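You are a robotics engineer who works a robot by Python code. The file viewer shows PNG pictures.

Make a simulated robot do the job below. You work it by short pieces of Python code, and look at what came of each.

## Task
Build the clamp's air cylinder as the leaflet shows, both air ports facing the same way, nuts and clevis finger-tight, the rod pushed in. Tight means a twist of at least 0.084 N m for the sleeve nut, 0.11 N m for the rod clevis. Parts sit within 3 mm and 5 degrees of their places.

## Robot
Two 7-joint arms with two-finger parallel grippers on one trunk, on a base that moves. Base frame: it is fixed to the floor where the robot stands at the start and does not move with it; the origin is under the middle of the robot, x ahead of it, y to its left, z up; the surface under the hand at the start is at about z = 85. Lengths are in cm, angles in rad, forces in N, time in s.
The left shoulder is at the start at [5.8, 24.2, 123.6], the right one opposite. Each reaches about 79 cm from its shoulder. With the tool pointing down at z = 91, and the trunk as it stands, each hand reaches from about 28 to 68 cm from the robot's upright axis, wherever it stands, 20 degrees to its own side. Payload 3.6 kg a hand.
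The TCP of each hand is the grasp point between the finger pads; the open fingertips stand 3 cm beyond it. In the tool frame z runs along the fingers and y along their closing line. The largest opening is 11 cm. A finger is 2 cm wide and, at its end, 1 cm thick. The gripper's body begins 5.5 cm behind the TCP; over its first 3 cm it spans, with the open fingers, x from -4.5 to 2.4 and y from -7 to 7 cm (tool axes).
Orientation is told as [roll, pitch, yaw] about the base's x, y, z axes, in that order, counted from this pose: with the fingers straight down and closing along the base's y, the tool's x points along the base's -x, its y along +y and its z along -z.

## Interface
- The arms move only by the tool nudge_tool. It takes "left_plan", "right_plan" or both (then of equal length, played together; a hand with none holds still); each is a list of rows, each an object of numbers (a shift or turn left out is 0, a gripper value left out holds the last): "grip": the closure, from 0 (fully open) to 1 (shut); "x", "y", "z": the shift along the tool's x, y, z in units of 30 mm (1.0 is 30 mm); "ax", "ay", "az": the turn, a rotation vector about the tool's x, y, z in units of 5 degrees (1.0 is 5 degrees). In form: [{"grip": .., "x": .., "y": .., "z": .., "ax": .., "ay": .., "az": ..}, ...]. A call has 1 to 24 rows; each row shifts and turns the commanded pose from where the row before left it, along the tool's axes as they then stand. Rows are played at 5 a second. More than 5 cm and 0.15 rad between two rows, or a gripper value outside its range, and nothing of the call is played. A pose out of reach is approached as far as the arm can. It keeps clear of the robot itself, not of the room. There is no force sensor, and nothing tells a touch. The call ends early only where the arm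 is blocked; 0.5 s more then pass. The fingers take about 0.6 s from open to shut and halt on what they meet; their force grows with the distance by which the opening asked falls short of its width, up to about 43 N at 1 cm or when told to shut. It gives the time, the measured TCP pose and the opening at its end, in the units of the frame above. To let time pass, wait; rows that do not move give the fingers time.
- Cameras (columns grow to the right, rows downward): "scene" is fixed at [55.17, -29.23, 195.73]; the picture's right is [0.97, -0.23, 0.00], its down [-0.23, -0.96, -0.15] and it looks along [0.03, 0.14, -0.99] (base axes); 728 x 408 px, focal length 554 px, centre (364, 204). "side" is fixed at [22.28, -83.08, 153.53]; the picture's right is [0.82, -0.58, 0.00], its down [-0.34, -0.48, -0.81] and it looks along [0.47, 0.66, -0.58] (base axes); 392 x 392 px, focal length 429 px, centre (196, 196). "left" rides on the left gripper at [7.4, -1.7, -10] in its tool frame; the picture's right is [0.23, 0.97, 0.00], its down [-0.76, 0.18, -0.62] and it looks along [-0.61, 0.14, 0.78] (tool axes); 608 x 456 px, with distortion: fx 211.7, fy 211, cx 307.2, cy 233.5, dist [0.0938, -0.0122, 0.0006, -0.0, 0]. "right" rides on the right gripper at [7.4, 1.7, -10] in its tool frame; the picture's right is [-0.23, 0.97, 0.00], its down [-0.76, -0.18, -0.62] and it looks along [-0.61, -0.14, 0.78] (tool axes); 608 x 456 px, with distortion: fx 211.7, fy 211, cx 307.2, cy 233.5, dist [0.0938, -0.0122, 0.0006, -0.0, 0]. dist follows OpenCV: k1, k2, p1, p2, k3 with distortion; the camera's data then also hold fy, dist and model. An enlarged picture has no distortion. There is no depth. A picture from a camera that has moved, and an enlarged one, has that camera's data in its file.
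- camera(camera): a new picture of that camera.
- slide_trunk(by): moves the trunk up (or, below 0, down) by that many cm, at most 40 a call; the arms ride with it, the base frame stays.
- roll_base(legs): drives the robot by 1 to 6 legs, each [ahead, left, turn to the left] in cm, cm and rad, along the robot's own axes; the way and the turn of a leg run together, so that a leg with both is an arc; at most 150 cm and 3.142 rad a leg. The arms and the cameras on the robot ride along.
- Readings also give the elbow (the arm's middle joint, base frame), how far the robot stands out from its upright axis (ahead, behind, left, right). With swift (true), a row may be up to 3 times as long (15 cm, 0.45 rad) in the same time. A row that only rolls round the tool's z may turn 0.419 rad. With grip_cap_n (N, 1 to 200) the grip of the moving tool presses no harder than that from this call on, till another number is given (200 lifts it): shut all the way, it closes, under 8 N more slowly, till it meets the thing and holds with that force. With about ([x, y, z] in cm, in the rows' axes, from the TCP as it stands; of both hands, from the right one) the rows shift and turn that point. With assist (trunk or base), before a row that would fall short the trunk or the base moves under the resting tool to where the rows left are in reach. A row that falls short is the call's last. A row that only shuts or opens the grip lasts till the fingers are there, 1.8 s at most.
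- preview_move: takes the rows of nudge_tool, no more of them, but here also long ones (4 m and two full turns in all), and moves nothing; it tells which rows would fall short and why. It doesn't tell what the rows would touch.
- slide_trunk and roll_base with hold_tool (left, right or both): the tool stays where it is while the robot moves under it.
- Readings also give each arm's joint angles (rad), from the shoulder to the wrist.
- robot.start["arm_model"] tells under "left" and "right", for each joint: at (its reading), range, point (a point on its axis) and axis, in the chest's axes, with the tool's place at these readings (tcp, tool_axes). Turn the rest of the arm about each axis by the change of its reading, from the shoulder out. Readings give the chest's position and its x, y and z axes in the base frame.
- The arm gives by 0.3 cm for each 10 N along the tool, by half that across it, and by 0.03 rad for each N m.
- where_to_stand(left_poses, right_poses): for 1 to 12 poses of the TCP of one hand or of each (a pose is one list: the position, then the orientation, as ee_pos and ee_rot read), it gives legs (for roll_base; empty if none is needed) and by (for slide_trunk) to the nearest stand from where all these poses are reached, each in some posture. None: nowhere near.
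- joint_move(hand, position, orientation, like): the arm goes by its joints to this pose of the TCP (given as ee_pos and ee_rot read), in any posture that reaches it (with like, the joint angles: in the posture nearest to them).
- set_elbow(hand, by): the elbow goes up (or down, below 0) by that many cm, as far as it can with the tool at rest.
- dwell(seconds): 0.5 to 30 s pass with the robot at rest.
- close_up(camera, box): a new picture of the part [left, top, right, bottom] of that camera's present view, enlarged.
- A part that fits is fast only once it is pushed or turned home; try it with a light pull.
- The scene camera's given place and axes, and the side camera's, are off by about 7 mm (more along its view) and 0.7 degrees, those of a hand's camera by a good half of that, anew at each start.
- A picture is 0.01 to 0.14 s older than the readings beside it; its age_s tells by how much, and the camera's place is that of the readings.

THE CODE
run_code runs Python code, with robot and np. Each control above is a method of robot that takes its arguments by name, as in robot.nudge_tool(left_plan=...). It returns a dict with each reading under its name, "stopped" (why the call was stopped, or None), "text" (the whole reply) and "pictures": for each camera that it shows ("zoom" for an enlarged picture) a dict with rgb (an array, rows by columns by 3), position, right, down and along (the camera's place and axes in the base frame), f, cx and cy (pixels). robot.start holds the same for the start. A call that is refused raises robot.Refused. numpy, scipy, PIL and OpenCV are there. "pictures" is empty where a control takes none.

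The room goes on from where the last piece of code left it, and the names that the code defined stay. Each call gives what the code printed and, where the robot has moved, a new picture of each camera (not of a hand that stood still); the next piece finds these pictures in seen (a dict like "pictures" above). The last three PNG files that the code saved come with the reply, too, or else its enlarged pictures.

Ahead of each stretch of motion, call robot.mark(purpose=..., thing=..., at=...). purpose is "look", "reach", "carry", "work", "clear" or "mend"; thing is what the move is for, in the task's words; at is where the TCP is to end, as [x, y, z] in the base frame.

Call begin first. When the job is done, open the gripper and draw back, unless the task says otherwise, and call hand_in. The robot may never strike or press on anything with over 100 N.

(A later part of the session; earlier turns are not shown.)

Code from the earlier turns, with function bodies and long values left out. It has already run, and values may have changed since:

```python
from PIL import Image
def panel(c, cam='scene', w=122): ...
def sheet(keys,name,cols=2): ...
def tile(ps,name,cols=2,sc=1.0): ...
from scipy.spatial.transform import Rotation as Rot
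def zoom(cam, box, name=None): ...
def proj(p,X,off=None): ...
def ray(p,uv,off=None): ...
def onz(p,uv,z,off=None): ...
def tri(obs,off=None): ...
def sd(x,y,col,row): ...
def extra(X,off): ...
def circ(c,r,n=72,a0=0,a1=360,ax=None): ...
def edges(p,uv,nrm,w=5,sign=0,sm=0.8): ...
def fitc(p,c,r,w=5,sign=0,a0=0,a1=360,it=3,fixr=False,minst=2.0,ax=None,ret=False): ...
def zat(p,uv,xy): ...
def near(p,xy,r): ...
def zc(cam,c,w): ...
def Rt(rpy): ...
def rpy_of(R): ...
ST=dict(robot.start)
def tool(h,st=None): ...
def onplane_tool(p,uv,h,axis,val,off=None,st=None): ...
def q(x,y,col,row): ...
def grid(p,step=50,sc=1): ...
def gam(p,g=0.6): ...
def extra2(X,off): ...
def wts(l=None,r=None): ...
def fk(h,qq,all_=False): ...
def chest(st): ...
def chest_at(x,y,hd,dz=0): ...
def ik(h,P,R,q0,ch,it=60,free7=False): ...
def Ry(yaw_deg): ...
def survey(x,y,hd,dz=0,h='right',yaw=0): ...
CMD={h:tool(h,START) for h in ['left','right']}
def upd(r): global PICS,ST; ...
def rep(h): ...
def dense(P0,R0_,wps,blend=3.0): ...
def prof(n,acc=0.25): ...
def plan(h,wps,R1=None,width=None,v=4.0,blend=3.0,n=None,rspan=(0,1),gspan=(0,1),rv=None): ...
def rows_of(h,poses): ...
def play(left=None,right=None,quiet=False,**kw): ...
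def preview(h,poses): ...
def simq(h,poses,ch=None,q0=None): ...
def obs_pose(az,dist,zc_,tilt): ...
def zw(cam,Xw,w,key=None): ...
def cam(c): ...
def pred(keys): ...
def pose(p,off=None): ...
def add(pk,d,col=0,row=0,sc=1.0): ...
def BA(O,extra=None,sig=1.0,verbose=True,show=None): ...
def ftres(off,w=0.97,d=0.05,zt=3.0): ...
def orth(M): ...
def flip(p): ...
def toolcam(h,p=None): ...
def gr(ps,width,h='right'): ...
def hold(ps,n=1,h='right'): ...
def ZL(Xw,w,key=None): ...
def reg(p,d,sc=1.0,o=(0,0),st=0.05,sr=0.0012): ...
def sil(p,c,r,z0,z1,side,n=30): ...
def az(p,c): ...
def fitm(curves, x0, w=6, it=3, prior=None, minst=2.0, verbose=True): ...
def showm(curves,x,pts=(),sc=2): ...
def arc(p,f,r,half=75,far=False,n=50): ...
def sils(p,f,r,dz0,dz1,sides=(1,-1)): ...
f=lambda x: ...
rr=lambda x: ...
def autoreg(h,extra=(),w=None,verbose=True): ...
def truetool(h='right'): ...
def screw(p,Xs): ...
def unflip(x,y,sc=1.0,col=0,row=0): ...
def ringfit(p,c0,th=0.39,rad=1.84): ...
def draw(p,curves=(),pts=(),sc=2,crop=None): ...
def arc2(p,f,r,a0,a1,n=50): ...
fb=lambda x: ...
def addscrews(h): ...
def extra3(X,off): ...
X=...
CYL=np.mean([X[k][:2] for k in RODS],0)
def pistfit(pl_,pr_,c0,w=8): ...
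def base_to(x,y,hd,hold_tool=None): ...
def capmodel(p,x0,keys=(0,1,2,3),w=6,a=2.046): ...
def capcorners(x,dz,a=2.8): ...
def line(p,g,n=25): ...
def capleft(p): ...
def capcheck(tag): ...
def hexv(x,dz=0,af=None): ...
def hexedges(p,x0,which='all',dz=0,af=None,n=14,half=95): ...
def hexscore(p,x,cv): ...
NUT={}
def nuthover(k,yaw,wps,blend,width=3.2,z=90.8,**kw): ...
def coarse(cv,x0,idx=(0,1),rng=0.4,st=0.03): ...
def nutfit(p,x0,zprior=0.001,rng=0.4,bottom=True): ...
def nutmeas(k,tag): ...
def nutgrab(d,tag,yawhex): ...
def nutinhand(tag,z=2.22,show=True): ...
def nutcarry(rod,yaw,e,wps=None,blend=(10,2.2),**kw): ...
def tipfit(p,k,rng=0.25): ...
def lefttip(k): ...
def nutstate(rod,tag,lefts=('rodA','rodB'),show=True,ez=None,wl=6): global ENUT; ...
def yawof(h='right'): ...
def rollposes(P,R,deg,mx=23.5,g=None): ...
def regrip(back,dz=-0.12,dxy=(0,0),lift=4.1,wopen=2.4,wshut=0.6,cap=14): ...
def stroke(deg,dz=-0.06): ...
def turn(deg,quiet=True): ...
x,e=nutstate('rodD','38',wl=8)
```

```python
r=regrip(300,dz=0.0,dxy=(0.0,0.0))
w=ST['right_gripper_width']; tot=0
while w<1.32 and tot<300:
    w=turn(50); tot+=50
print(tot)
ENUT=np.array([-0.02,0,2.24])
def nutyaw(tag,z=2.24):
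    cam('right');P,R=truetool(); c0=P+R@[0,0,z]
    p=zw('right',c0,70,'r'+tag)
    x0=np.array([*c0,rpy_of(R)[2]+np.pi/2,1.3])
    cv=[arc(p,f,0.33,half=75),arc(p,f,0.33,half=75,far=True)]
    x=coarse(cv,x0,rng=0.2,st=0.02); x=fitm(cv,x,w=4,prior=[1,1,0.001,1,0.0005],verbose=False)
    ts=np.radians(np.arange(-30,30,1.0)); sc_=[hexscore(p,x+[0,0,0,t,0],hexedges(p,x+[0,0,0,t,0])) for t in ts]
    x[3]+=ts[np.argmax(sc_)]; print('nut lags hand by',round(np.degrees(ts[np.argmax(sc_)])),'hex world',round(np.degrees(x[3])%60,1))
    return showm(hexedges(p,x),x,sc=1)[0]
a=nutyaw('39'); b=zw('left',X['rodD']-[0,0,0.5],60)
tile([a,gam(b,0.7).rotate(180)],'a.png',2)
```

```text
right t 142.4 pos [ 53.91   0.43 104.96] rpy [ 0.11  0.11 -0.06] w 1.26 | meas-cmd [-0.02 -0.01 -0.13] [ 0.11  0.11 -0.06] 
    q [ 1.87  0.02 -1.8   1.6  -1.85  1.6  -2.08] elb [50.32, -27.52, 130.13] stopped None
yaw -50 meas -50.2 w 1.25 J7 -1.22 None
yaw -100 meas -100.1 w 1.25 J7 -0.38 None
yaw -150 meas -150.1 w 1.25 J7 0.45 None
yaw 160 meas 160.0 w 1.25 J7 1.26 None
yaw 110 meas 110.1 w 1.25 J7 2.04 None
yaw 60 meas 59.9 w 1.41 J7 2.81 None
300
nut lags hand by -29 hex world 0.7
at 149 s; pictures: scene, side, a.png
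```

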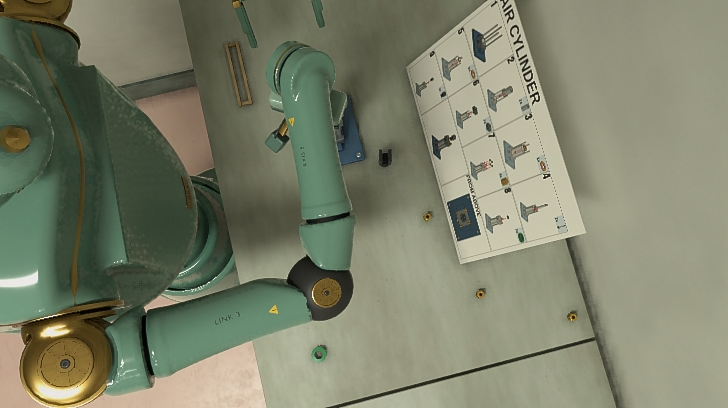

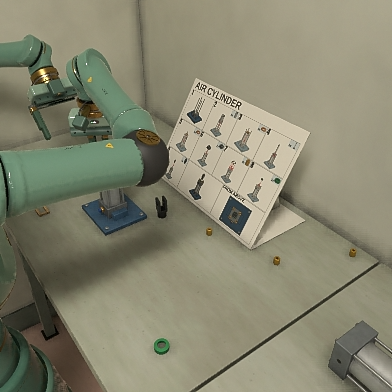

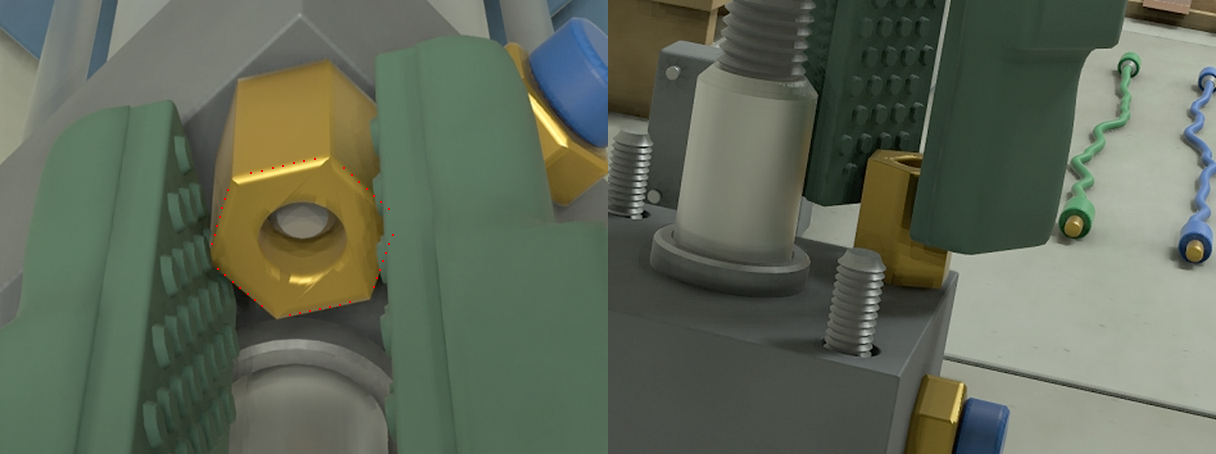

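```python
P,R=CMD['right']; Rz=lambda a:R@Rot.from_euler('z',np.radians(a)).as_matrix()
robot.mark(purpose='work',thing='sleeve nut',at=P.tolist())
r=play(right=[(P,R,1-2.1/11),(P,Rz(-15),None),(P,Rz(-31),None),(P,Rz(-31),None),(P,Rz(-31),1-0.3/11)],grip_cap_n=26)
for k in range(3):
    P,R=CMD['right']; r=play(right=[(P,R@Rot.from_euler('z',np.radians(a)).as_matrix(),None) for a in (4,8)],quiet=True)
    print('yaw %.1f meas %.2f w %.2f'%(yawof(),np.degrees(ST['right_ee_rot'][2]),ST['right_gripper_width']))
    if ST['right_gripper_width']>1.33: break
a=nutyaw('40'); tile([a],'a.png',1)
```

```text
right t 150.7 pos [ 53.93   0.49 104.88] rpy [ 0.11 -0.29 91.04] w 1.2 | meas-cmd [ 0.    0.05 -0.21] [0.28 0.12 0.04] 
    q [ 1.5   0.04 -1.4   1.61 -2.47  2.14  2.35] elb [50.01, -27.92, 119.48] stopped None
yaw 83.0 meas 83.19 w 1.20
yaw 75.0 meas 75.57 w 1.20
yaw 67.0 meas 67.21 w 1.21
nut lags hand by 3 hex world 40.1
at 153 s; pictures: scene, right, side, a.png
```

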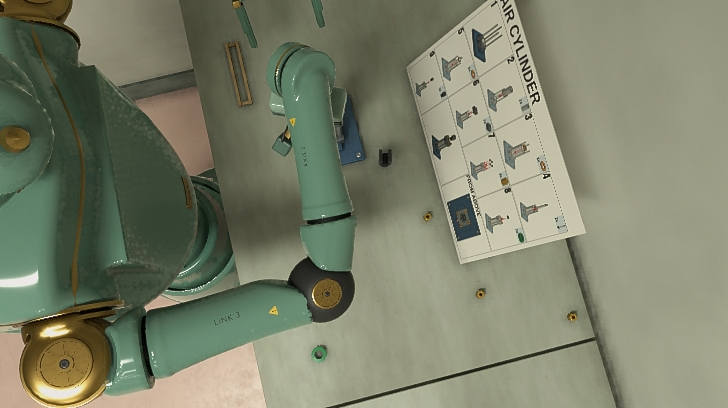

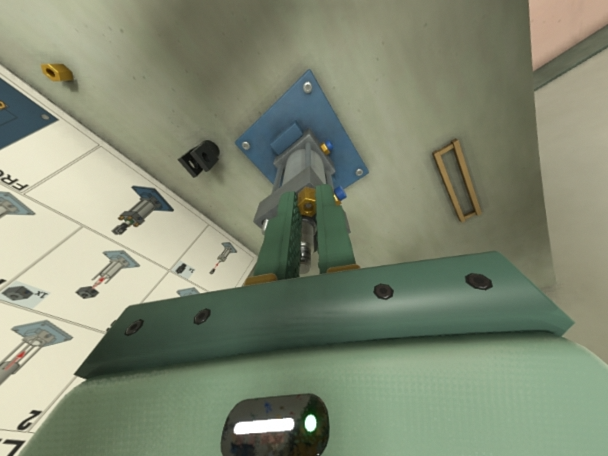

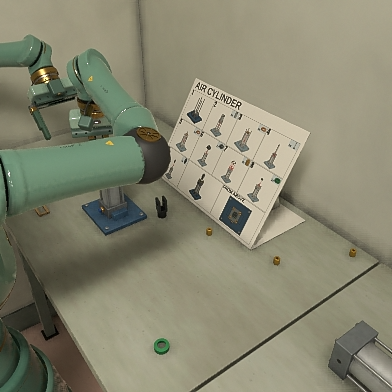

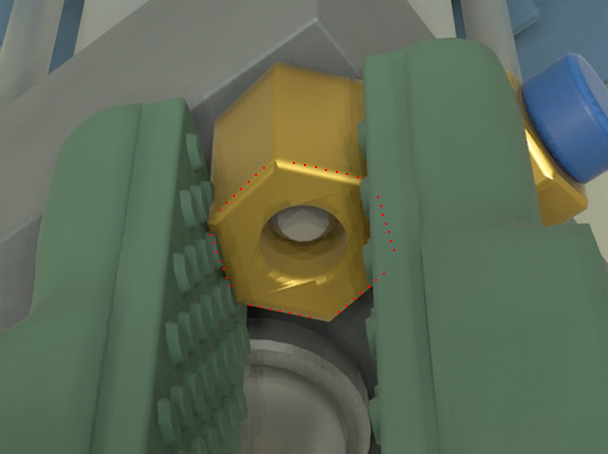

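```python
YW=-293.0; print(yawof())
def travel(wps,yaw1,blend,width=None,rspan=(0.2,0.92),v=4.4,rmax=0.33,gfrom=0.55,pitch=None):
    global YW
    rv=[0,0,np.radians(yaw1-YW)]
    L=dense(CMD['right'][0],None,wps,blend)[1][-1]
    n=int(max(np.ceil(L/v/0.75),np.ceil(abs(rv[2])/rmax/0.75/(rspan[1]-rspan[0]))))
    ps=plan('right',wps,rv=rv,blend=blend,n=n,rspan=rspan)
    if width is not None: ps=[(a,b,1-width/11 if i>=n*gfrom else None) for i,(a,b,_) in enumerate(ps)]
    YW=yaw1; return ps
P,R=CMD['right']; T=np.array([NUT['n1'][0]+0.05,NUT['n1'][1]-0.05,90.9])
robot.mark(purpose='clear',thing='sleeve nut',at=[P[0],P[1],110])
r=play(right=[(P,R,1-2.4/11)],quiet=True)
robot.mark(purpose='reach',thing='sleeve nut',at=T.tolist())
ps=travel([[P[0],P[1],112.5],[T[0]-2,T[1],104],T],-90.9,[2.5,8],width=3.2,rspan=(0.15,0.9))
print(len(ps),simq('right',ps),[p[0].round(1).tolist() for p in ps[:9]]); preview('right',ps)
```

```text
67.00000000000006
20 (array([ 1.51,  0.27, -1.82,  1.01, -1.97,  1.47, -1.22]), np.float64(0.0), np.float64(0.0), array([ 49.6, -35.2, 119.1])) [[53.9, 0.4, 105.4], [53.9, 0.4, 106.3], [53.9, 0.4, 107.7], [53.9, 0.4, 109.7], [54.6, -0.4, 111.9], [56.4, -2.6, 111.2], [58.1, -4.7, 110.2], [59.9, -6.8, 109.3], [61.6, -9.0, 108.3]]
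every row is in reach
at 153 s; pictures: scene, right, side
```

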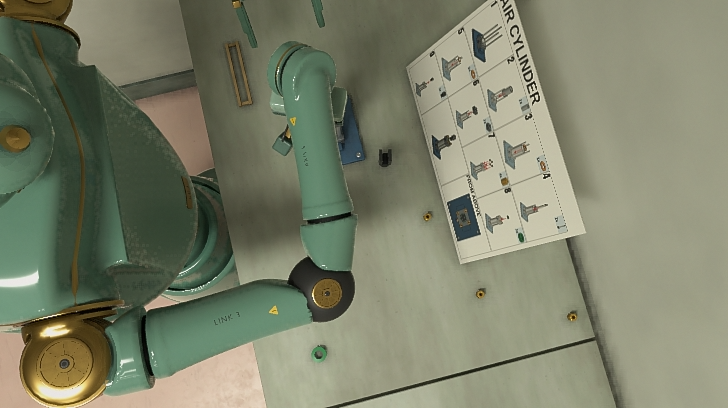

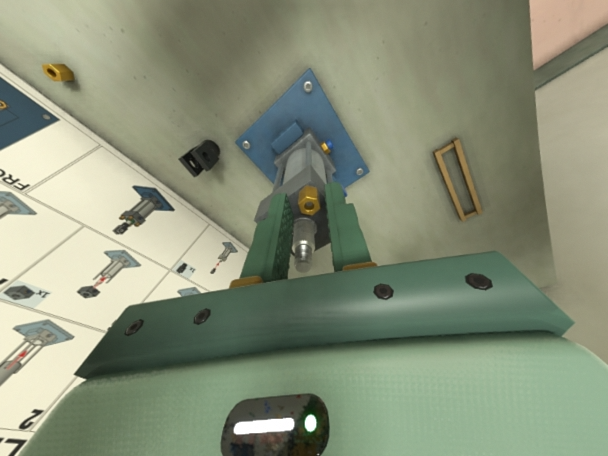

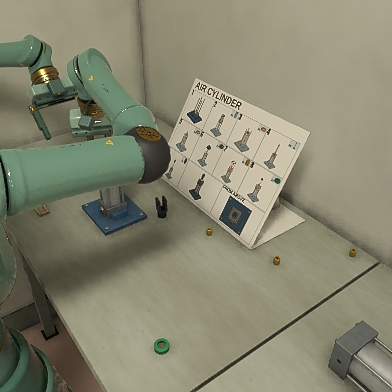

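```python
r=play(right=ps,swift=True)
d,x=nutmeas('n1','41')
```

```text
right t 157.6 pos [ 71.51 -18.43  90.75] rpy [ -0.06   0.23 -91.04] w 3.26 | meas-cmd [ 0.07  0.16 -0.15] [ 0.23  0.05 -0.14] 
    q [ 1.52  0.27 -1.82  1.01 -1.97  1.48 -1.22] elb [49.86, -35.15, 118.87] stopped None
fit [ 71.468 -18.465  86.628  -0.014   1.286] [(7, 0.36), (14, 0.05), (14, 0.04), (14, 0.01), (14, 0.16), (43, 0.53), (37, 0.52)]
rel [-0.082 -0.026 -4.177] in tool [-0.038 -0.073  4.177] yaw diff 0.391599811259141 toolz 90.80535798415197
at 158 s; pictures: scene, right, side, a.png
```

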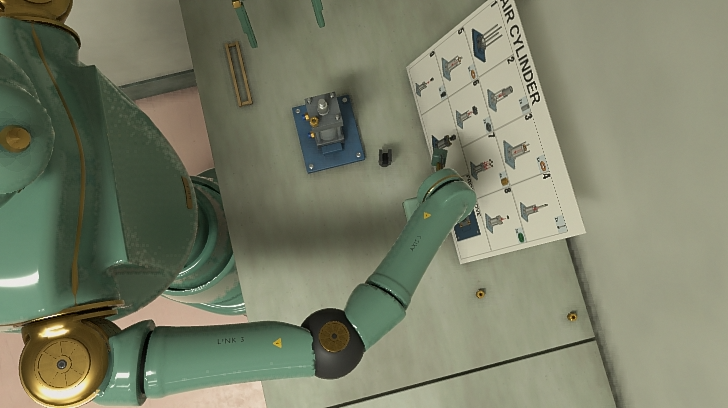

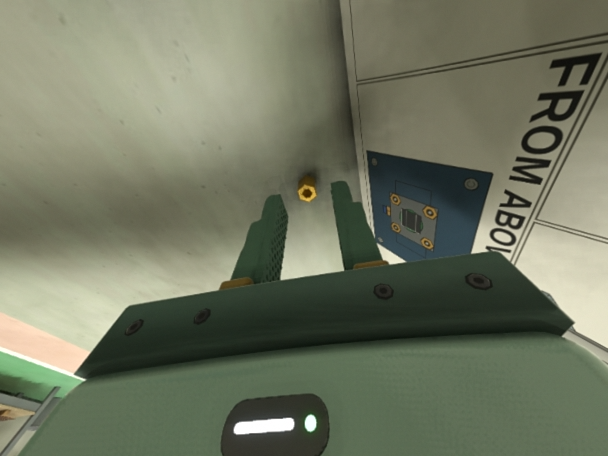

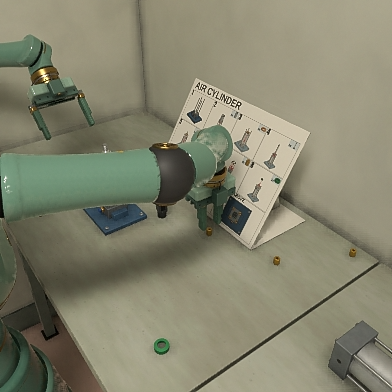

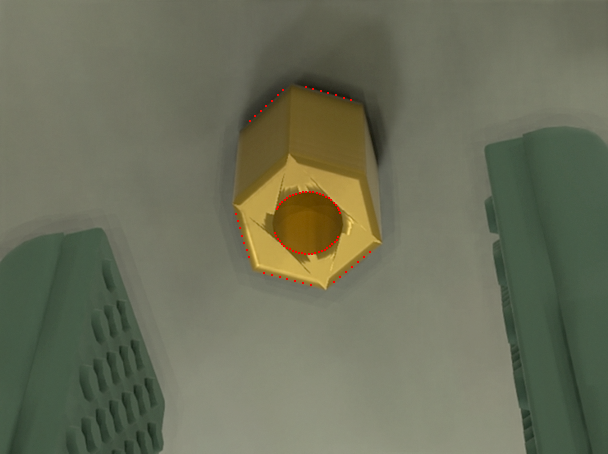

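```python
lf=zc('right',(412,217),90); Image.fromarray(lf['rgb']).save('b.png')
NCAP=18
def nutgrab(d,tag):
    P,R=CMD['right']; T=P+[d[0],d[1],d[2]+2.25]
    robot.mark(purpose='reach',thing='sleeve nut',at=T.tolist())
    ps=plan('right',[T],n=3); ps=[(a,b,1-2.2/11) for a,b,_ in ps]
    r=play(right=gr(hold(ps),0.4),grip_cap_n=NCAP)
    return nutinhand(tag,z=2.27,show=False)
e=nutgrab(d,'42'); ENUT=e
def nutgo(rod,yaw,e,wps,blend,ztop=111,**kw):
    T=np.array([*X[rod][:2],106.85])-Ry(yaw)@[e[0],e[1],0]-[0.06,0.06,0]
    robot.mark(purpose='carry',thing='sleeve nut',at=T.tolist())
    return travel(wps+[[T[0],T[1],ztop],T],yaw,blend,**kw)
if abs(ST['right_gripper_width']-1.24)<0.08:
    P=CMD['right'][0]
    ps=nutgo('rodB',35,e,[[P[0]-1,P[1],104]],[10,2.5],rspan=(0.08,0.85)); print(len(ps),simq('right',ps),[p[0].round(1).tolist() for p in ps[-7:]])
    r=play(right=ps,swift=True)
    x,e=nutstate('rodB','43',lefts=('rodA',),wl=10)
```

```text
right t 160.1 pos [ 71.33 -18.44  88.76] rpy [  0.11   0.   -90.99] w 1.25 | meas-cmd [-0.02  0.18 -0.21] [-0.   -0.11 -0.09] 
    q [ 1.5   0.27 -1.82  1.02 -1.98  1.46 -1.2 ] elb [49.79, -35.74, 117.47] stopped None
fit [ 71.365 -18.694  86.666  -0.024   1.3  ] [(42, 0.56), (31, 0.91), (14, 0.23), (12, 0.39)]
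in tool [-0.1    0.003  2.27 ] yaw diff -0.33393730566436375
13 (array([ 1.91, -0.13, -1.8 ,  1.29, -1.77,  1.67, -2.88]), np.float64(0.0), np.float64(0.0), array([ 49.4, -22.8, 130.2])) [[65.3, -9.3, 106.8], [63.3, -5.5, 108.0], [61.3, -1.8, 109.1], [59.3, 1.9, 110.2], [57.9, 4.4, 109.5], [57.8, 4.5, 107.5], [57.8, 4.5, 106.8]]
right t 163.1 pos [ 57.83   4.61 106.79] rpy [ 0.06 -0.29 34.89] w 1.25 | meas-cmd [ 0.01  0.08 -0.06] [ 0.21 -0.2  -0.11] 
    q [ 1.92 -0.13 -1.81  1.3  -1.75  1.64 -2.87] elb [49.36, -22.49, 130.22] stopped None
fit [ 57.978   4.596 104.489   2.177   1.3  ] [(50, 0.5), (46, 0.4), (12, 0.55), (14, 1.5), (14, 0.08), (14, 0.18)]
tool [ 57.884   4.526 106.755] tool-cmd [ 0.067 -0.005 -0.095] nut-rod [ 0.021 -0.055] bottom z 102.889 in tool [-0.099 -0.003  2.266]
at 163 s; pictures: scene, right, side, b.png, a.png
```

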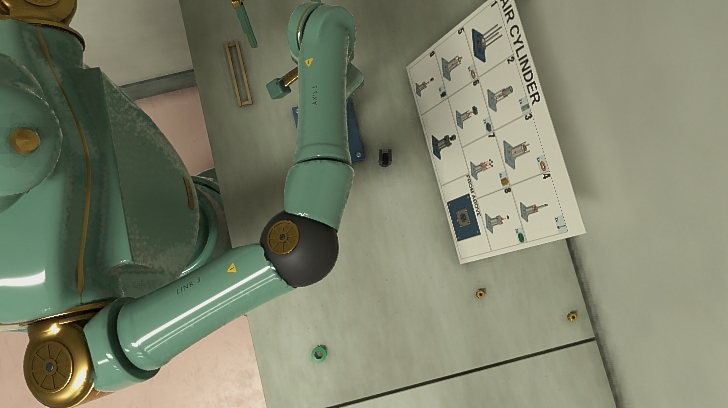

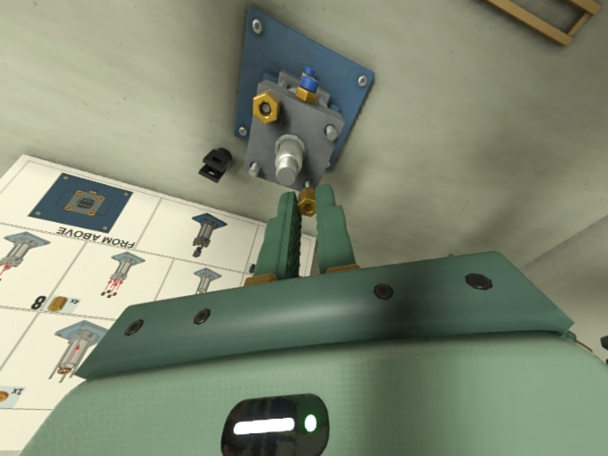

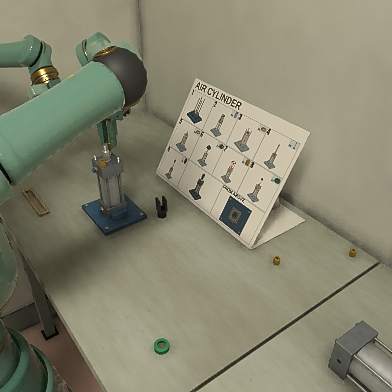

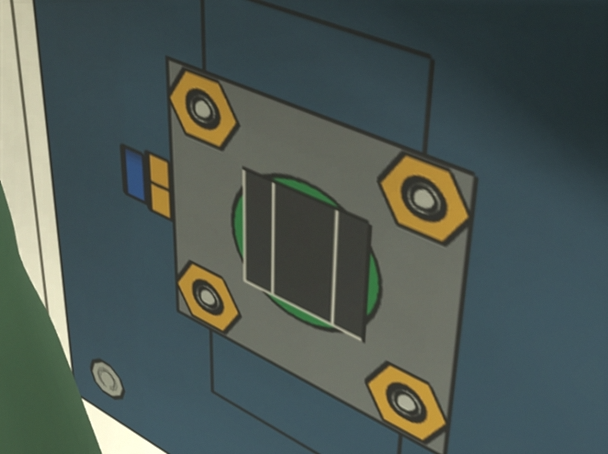

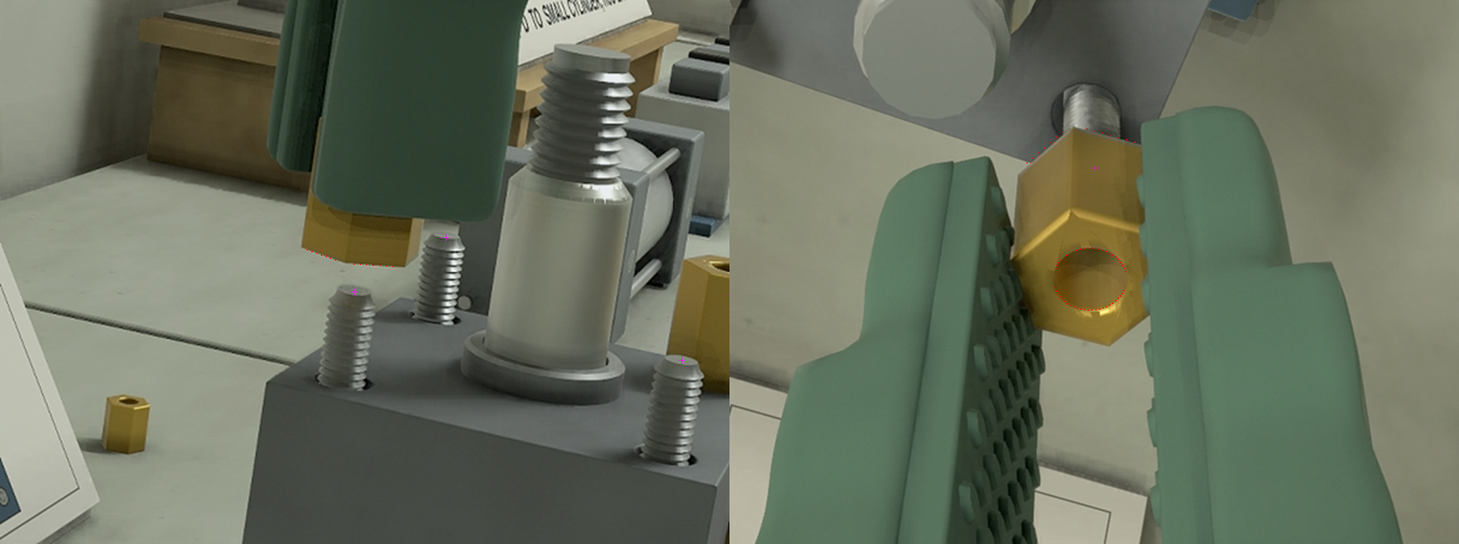

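```python
def nutdown(rod,x):
    P,R=CMD['right']; d=X[rod][:2]-x[:2]+[0.015,0.0]; z0=P[2]-(x[2]-1.6-102.38)
    robot.mark(purpose='carry',thing='sleeve nut',at=[*(P[:2]+d),z0-0.93])
    return play(right=[(np.array([*(P[:2]+d),z]),R,None) for z in (z0+0.28,z0+0.05,z0-0.15,z0-0.4,z0-0.65,z0-0.83,z0-0.93)])
ENUT=e
r=nutdown('rodB',x)
x,e=nutstate('rodB','44',lefts=('rodA',),wl=8)
```

```text
right t 164.7 pos [ 58.02   4.66 105.36] rpy [ 0.17 -0.4  34.84] w 1.25 | meas-cmd [ 0.21  0.08 -0.05] [ 0.37 -0.23 -0.16] 
    q [ 1.9  -0.13 -1.83  1.3  -1.77  1.62 -2.86] elb [49.58, -22.83, 129.91] stopped None
fit [ 57.989   4.666 103.169   2.178   1.3  ] [(49, 0.15), (47, 0.56), (14, 0.65), (14, 0.16), (13, 0.38), (14, 0.25)]
tool [ 57.91    4.591 105.424] tool-cmd [0.098 0.006 0.013] nut-rod [0.031 0.016] bottom z 101.569 in tool [-0.091  0.013  2.256]
at 165 s; pictures: scene, right, side, a.png
```

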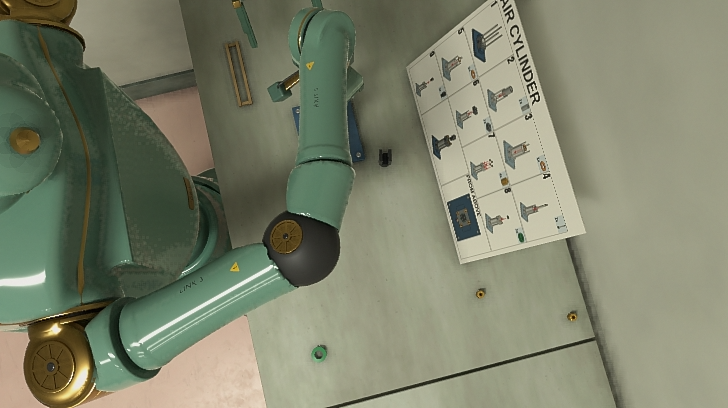

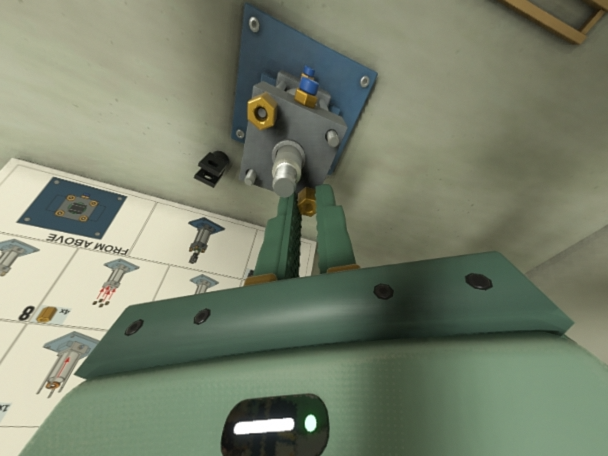

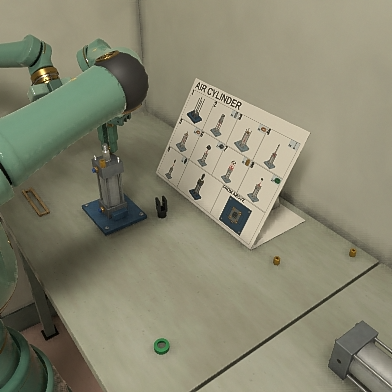

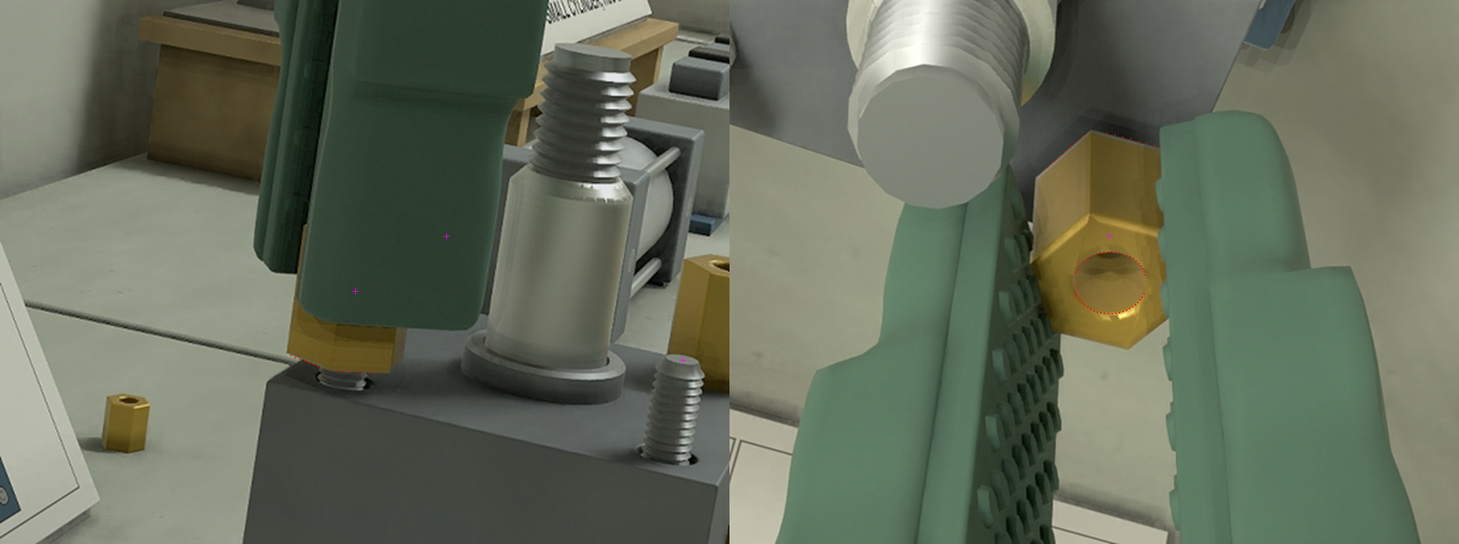

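```python
def screw_stroke(deg,e=(0,0),pitch=0.1,pre=0.0,quiet=False):
    global YW
    P,R=CMD['right']; ev=np.array([e[0],e[1],0]); C=P+R@ev; ps=[]
    rp=rollposes(P,R,deg) if deg>55 else [(P,R@Rot.from_euler('z',np.radians(deg*k/3)).as_matrix(),None) for k in (1,2,3)]
    for i,(_,Rn,_) in enumerate(rp):
        ps.append((C-Rn@ev-[0,0,pre+pitch*deg/360*(i+1)/len(rp)],Rn,None))
    YW-=deg
    r=play(right=ps,swift=True,quiet=True)
    print('stroke to %.0f meas %.1f w %.2f J7 %.2f dz %.2f'%(YW,np.degrees(ST['right_ee_rot'][2]),ST['right_gripper_width'],ST['right_joint angles'][6],tool('right')[0][2]-CMD['right'][0][2]),ST['stopped'])
    return ST['right_gripper_width']
robot.mark(purpose='work',thing='sleeve nut',at=CMD['right'][0].tolist())
ENUT=e
screw_stroke(330,e,pitch=0.06)
x,e=nutstate('rodB','45',lefts=('rodA',),wl=8)
```

```text
stroke to -295 meas 64.8 w 1.25 J7 2.65 dz -0.08 None
fit [ 57.965   4.683 103.08    2.702   1.3  ] [(46, 0.18), (43, 0.83), (0, None), (12, 0.11), (13, 0.15), (14, 0.33)]
tool [ 57.915   4.578 105.368] tool-cmd [0.063 0.018 0.012] nut-rod [0.007 0.033] bottom z 101.480 in tool [-0.111  0.005  2.288]
at 168 s; pictures: scene, right, side, a.png
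```

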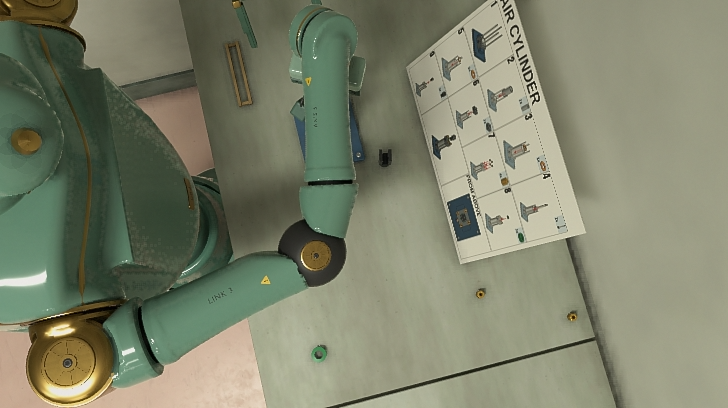

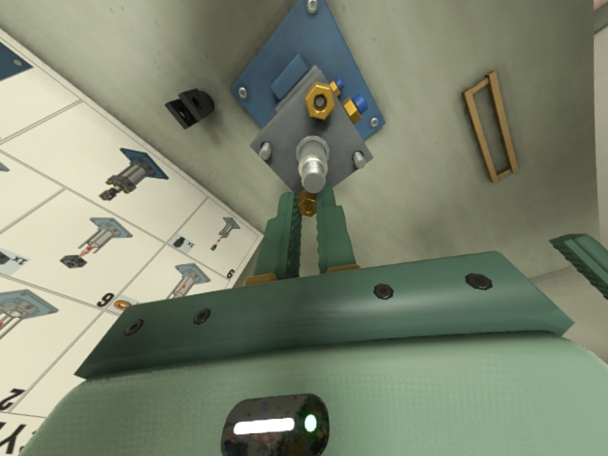

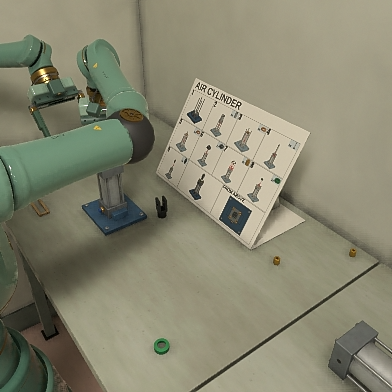

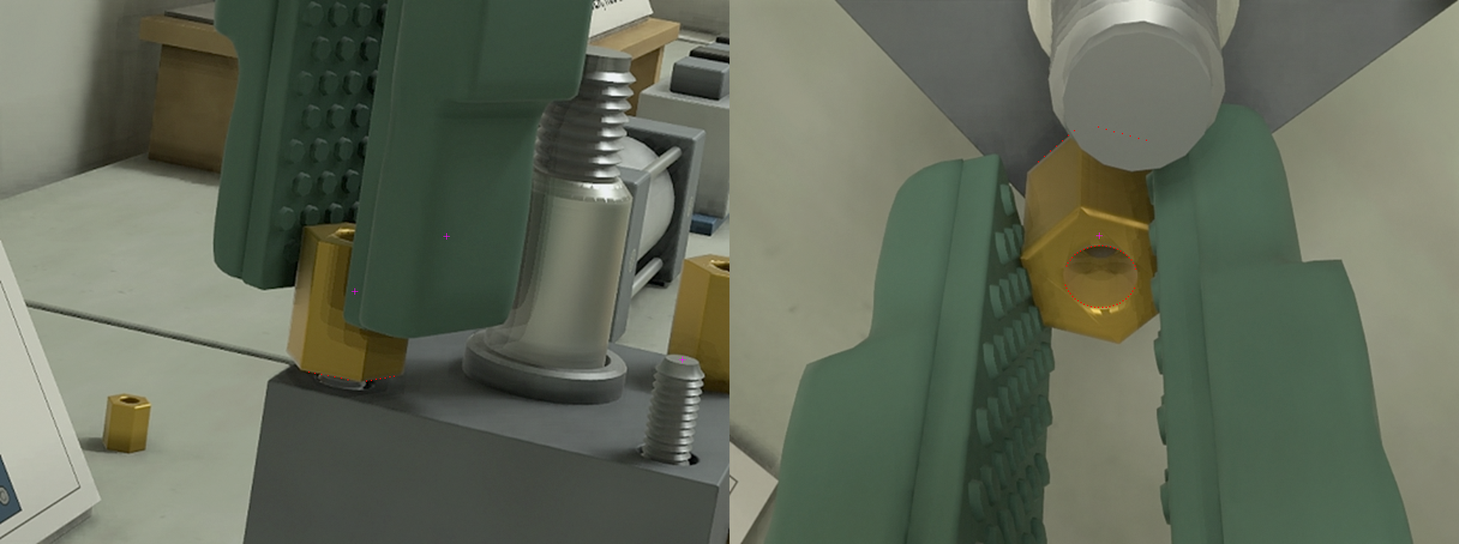

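```python
def rg(back,dz=0.0,dxy=(0,0),cap=None):
    global YW
    r=regrip(back,dz=dz,dxy=dxy,wshut=0.4,cap=cap or NCAP); YW+=back
    return ST['right_gripper_width']
def rundown(e,n=3,back=300,deg=300):
    d=(CMD['right'][1]@np.array([e[0],e[1],0]))[:2]
    for k in range(n):
        w=rg(back,dz=-0.02 if k==0 else 0,dxy=d if k==0 else (0,0))
        if abs(w-1.24)>0.07 or ST['stopped']: print('bad grip');return False
        w=screw_stroke(deg)
        if abs(w-1.24)>0.07 or ST['stopped']: print('cam');return False
    return True
ok=rundown(e)
ENUT=np.array([-0.02,0,2.2])
x,e=nutstate('rodB','46',lefts=('rodA',),wl=8)
```

```text
right t 173.8 pos [ 58.     4.72 105.1 ] rpy [0.17 0.06 4.93] w 1.25 | meas-cmd [ 0.11  0.06 -0.24] [ 0.17  0.07 -0.07] 
    q [ 1.85 -0.13 -1.79  1.28 -1.83  1.66 -2.35] elb [49.55, -22.83, 128.92] stopped None
stroke to -295 meas 64.7 w 1.25 J7 2.63 dz -0.14 None
right t 182.9 pos [ 58.04   4.67 105.09] rpy [ 0.23 -0.06  4.98] w 1.25 | meas-cmd [ 0.15  0.01 -0.16] [ 0.23 -0.04 -0.02] 
    q [ 1.88 -0.13 -1.8   1.29 -1.81  1.66 -2.35] elb [49.6, -22.74, 128.66] stopped None
stroke to -295 meas 64.8 w 1.25 J7 2.65 dz -0.10 None
right t 191.9 pos [ 57.9    4.81 104.96] rpy [ 0.   -0.11  4.81] w 1.25 | meas-cmd [ 0.01  0.15 -0.21] [ 0.01 -0.11 -0.19] 
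    q [ 1.86 -0.13 -1.78  1.29 -1.84  1.68 -2.35] elb [49.84, -22.71, 128.0] stopped None
stroke to -295 meas 64.9 w 1.25 J7 2.64 dz -0.14 None
fit [ 58.005   4.67  102.826   2.707   1.3  ] [(48, 0.33), (45, 0.83), (0, None), (11, 0.38), (14, 0.22), (14, 1.04)]
tool [ 57.981   4.633 104.967] tool-cmd [ 0.087 -0.03  -0.119] nut-rod [0.048 0.019] bottom z 101.226 in tool [-0.043  0.003  2.142]
at 195 s; pictures: scene, right, side, a.png
```

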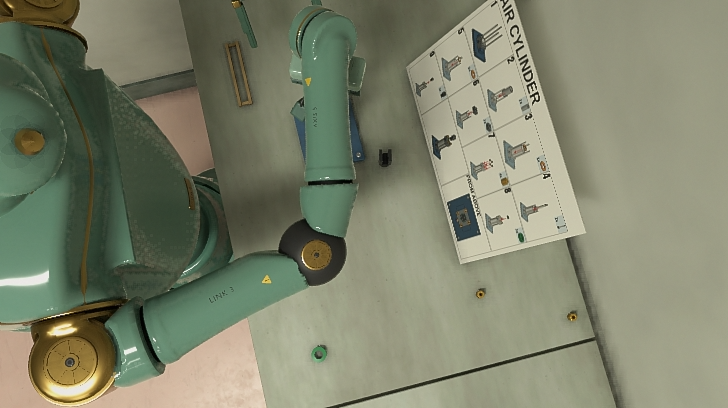

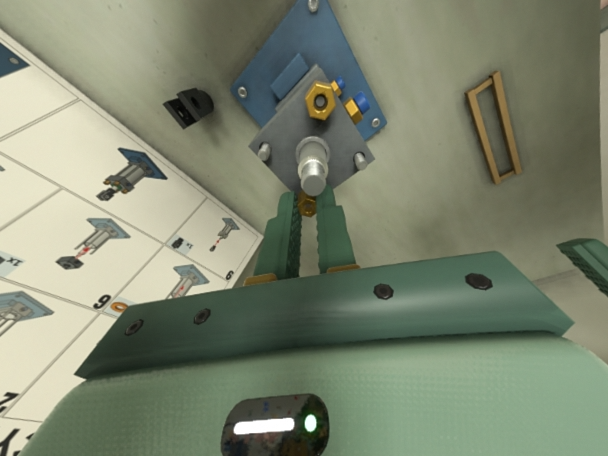

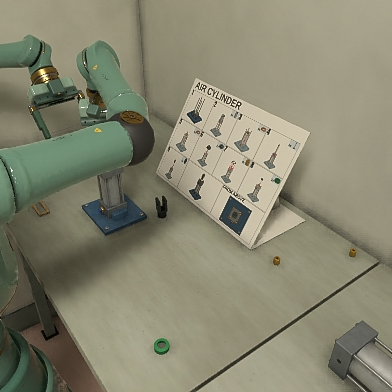

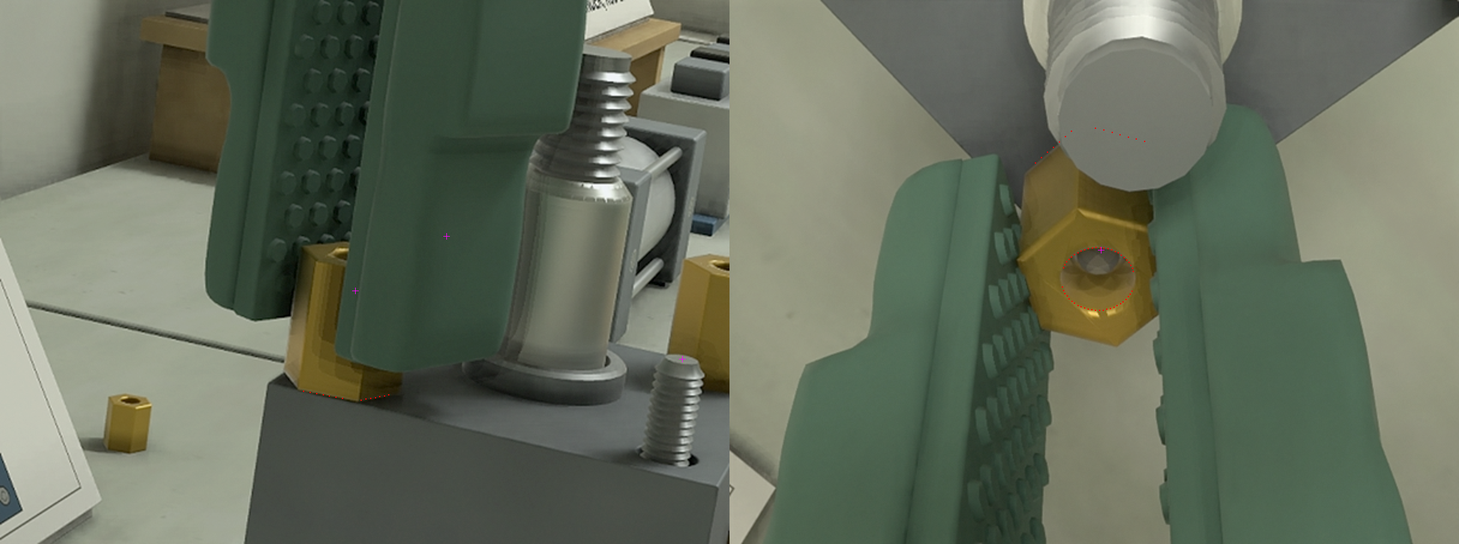

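```python
def finish(steps,back=300):
    w=rg(back,dz=0.06)
    if abs(w-1.24)>0.07: print('bad grip');return False
    for s_ in steps:
        w=screw_stroke(s_)
        if w>1.32 or ST['stopped']: return True
    return False
print(finish([225,45,25,20]))
a=nutyaw('47',z=2.2); b=zw('left',X['rodB']-[0,0,0.5],60)
tile([a,gam(b,0.7).rotate(180)],'a.png',2)
```

```text
right t 201.0 pos [ 57.99   4.72 104.75] rpy [ 0.11 -0.34  4.93] w 1.25 | meas-cmd [ 0.1   0.06 -0.4 ] [ 0.14 -0.33 -0.07] 
    q [ 1.87 -0.13 -1.81  1.29 -1.81  1.65 -2.34] elb [49.64, -22.88, 128.83] stopped None
stroke to -220 meas 140.0 w 1.37 J7 1.44 dz -0.27 None
True
nut lags hand by 15 hex world 4.8
at 204 s; pictures: scene, right, side, a.png
```

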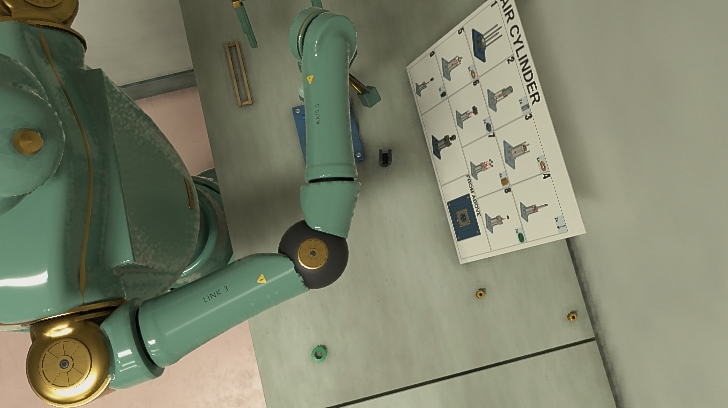

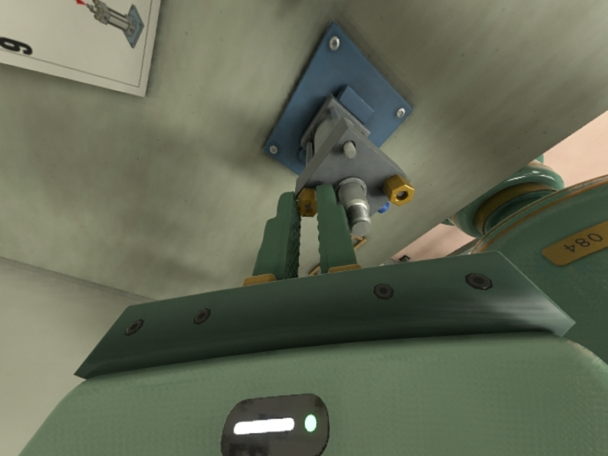

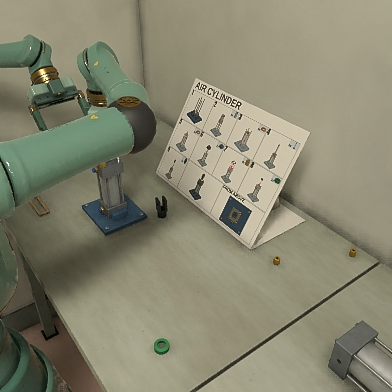

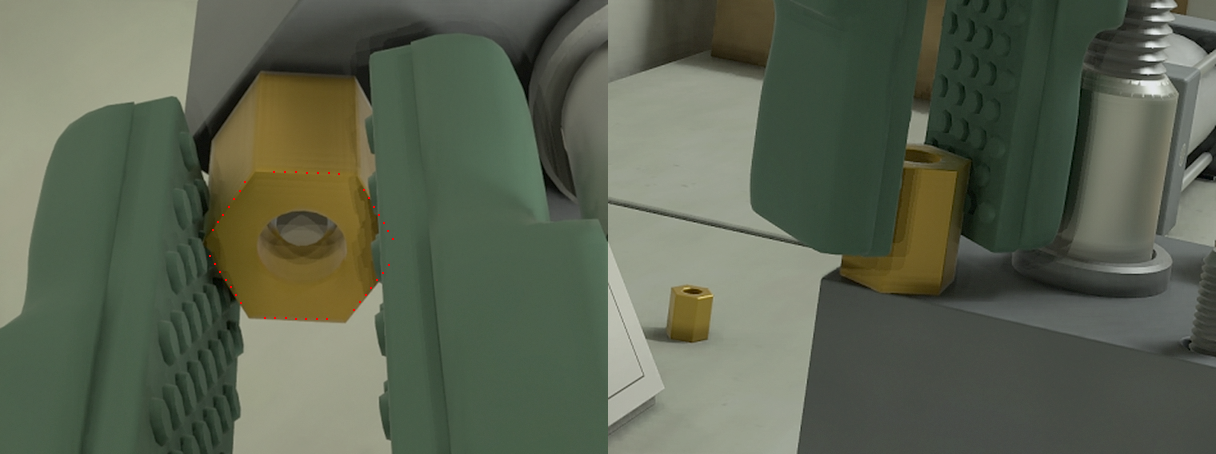

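```python
P,R=CMD['right']
robot.mark(purpose='clear',thing='sleeve nut',at=[P[0],P[1],110.5])
Q=P+[0.04,0.04,0]
r=play(right=[(P,R,1-1.72/11),(Q+[0,0,0.5],R,None),(Q+[0,0,2.2],R,None),(Q+[0,0,4.4],R,None),(Q+[0,0,5.5],R,None)])
leg=base_to(21.3,-13,0.55); print(leg)
robot.mark(purpose='reach',thing='sleeve nut',at=CMD['right'][0].tolist())
r=robot.roll_base(legs=[leg],hold_tool='both'); upd(r); print(r['stopped'],r['robot x, y, heading'],r['chest position']); rep('right');rep('left')
BASE=np.array(r['robot x, y, heading'])
cam('right');cam('left');autoreg('right');P,R=truetool();print(P,np.degrees(rpy_of(R)),CMD['right'][0])
b=zw('left',[*CYL,102.5],70); tile([gam(b,0.7).rotate(180)],'a.png',1)
```

```text
right t 205.1 pos [ 58.     4.81 110.23] rpy [ -0.11  -0.11 139.8 ] w 1.71 | meas-cmd [ 0.07  0.11 -0.35] [ 0.16  0.01 -0.2 ] 
    q [ 1.75 -0.13 -1.46  1.26 -2.24  2.08  1.39] elb [50.19, -23.07, 125.6] stopped None
[5.276717301908919, -9.38072739233956, 0.55]
None [21.12, -13.32, 0.554] [24.52, -10.87, 123.18]
right t 210.3 pos [ 58.02   4.77 110.23] rpy [ -0.11  -0.23 139.92] w 1.71 | meas-cmd [ 0.09  0.07 -0.35] [ 0.24  0.1  -0.08] 
    q [ 1.66  0.35 -1.35  1.86 -2.32  2.23  1.98] elb [68.69, -21.65, 123.22] stopped None
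left t 210.3 pos [ 52.63  17.95 106.46] rpy [ -0.11 -42.17 -84.57] w 11.01 | meas-cmd [ 0.23  0.08 -0.06] [-0.18  0.07  0.35] 
    q [ 1.24  0.69 -1.04  1.76  2.48 -1.79 -0.47] elb [24.61, 38.07, 113.41] stopped None
reg right 3 [-0.043 -0.054 -0.045] [ 0.085 -0.055 -0.031] res [-0.1  0.3  0.2 -0.4 -0.4  0. ]
[ 58.029   4.731 110.288] [ -0.264  -0.14  139.831] [ 57.934   4.703 110.583]
at 210 s; pictures: scene, right, side, a.png
```

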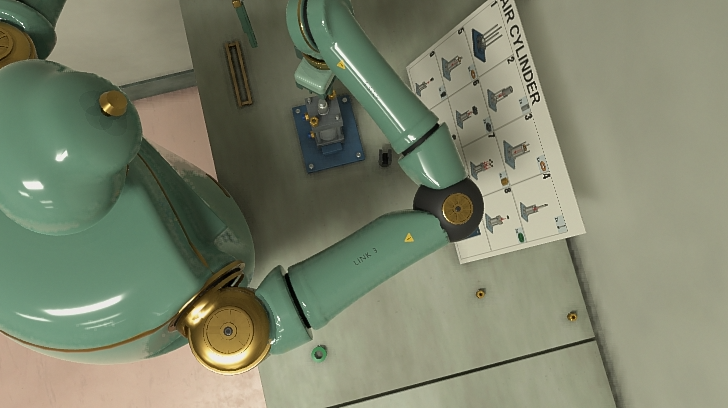

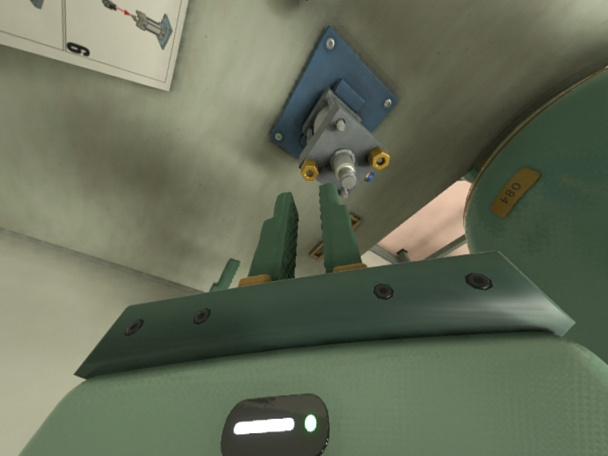

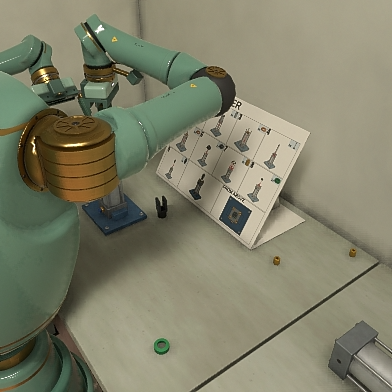

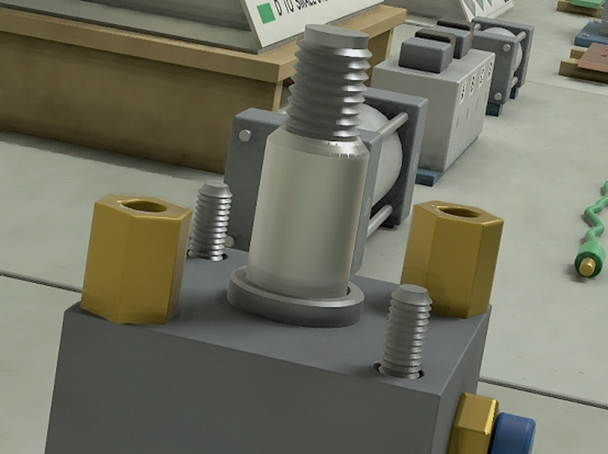

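```python
CMD['right']=(P.copy(),CMD['right'][1]); YW=-220.0
T=np.array([NUT['n3'][0]+0.05,NUT['n3'][1],90.9])
robot.mark(purpose='reach',thing='sleeve nut',at=T.tolist())
ps=travel([[68,-28,109],[T[0]-0.5,T[1],98],T],-52.1,[14,5],width=3.2,rspan=(0.0,0.65))
print(len(ps),simq('right',ps))
r=play(right=ps,swift=True)
d,x=nutmeas('n3','48')
```

```text
19 (array([ 1.71,  1.5 , -2.04,  1.82, -2.07,  1.36, -1.72]), np.float64(0.0), np.float64(0.0), array([ 59.2, -54.2, 121.9]))
right t 214.4 pos [ 77.61 -35.56  90.66] rpy [  0.     0.4  -52.31] w 3.23 | meas-cmd [-0.17 -0.   -0.24] [ 0.32  0.25 -0.21] 
    q [ 1.58  1.5  -1.91  1.83 -2.08  1.37 -1.71] elb [59.31, -54.5, 121.54] stopped None
fit [ 77.82  -35.694  86.628   0.66    1.3  ] [(14, 0.13), (14, 0.04), (14, 0.25), (14, 0.05), (13, 0.48), (50, 0.76), (50, 0.72)]
rel [ 0.184 -0.063 -4.19 ] in tool [-0.184  0.121  4.189] yaw diff 0.23035494017531732 toolz 90.81765755111664
at 214 s; pictures: scene, right, side, a.png
```

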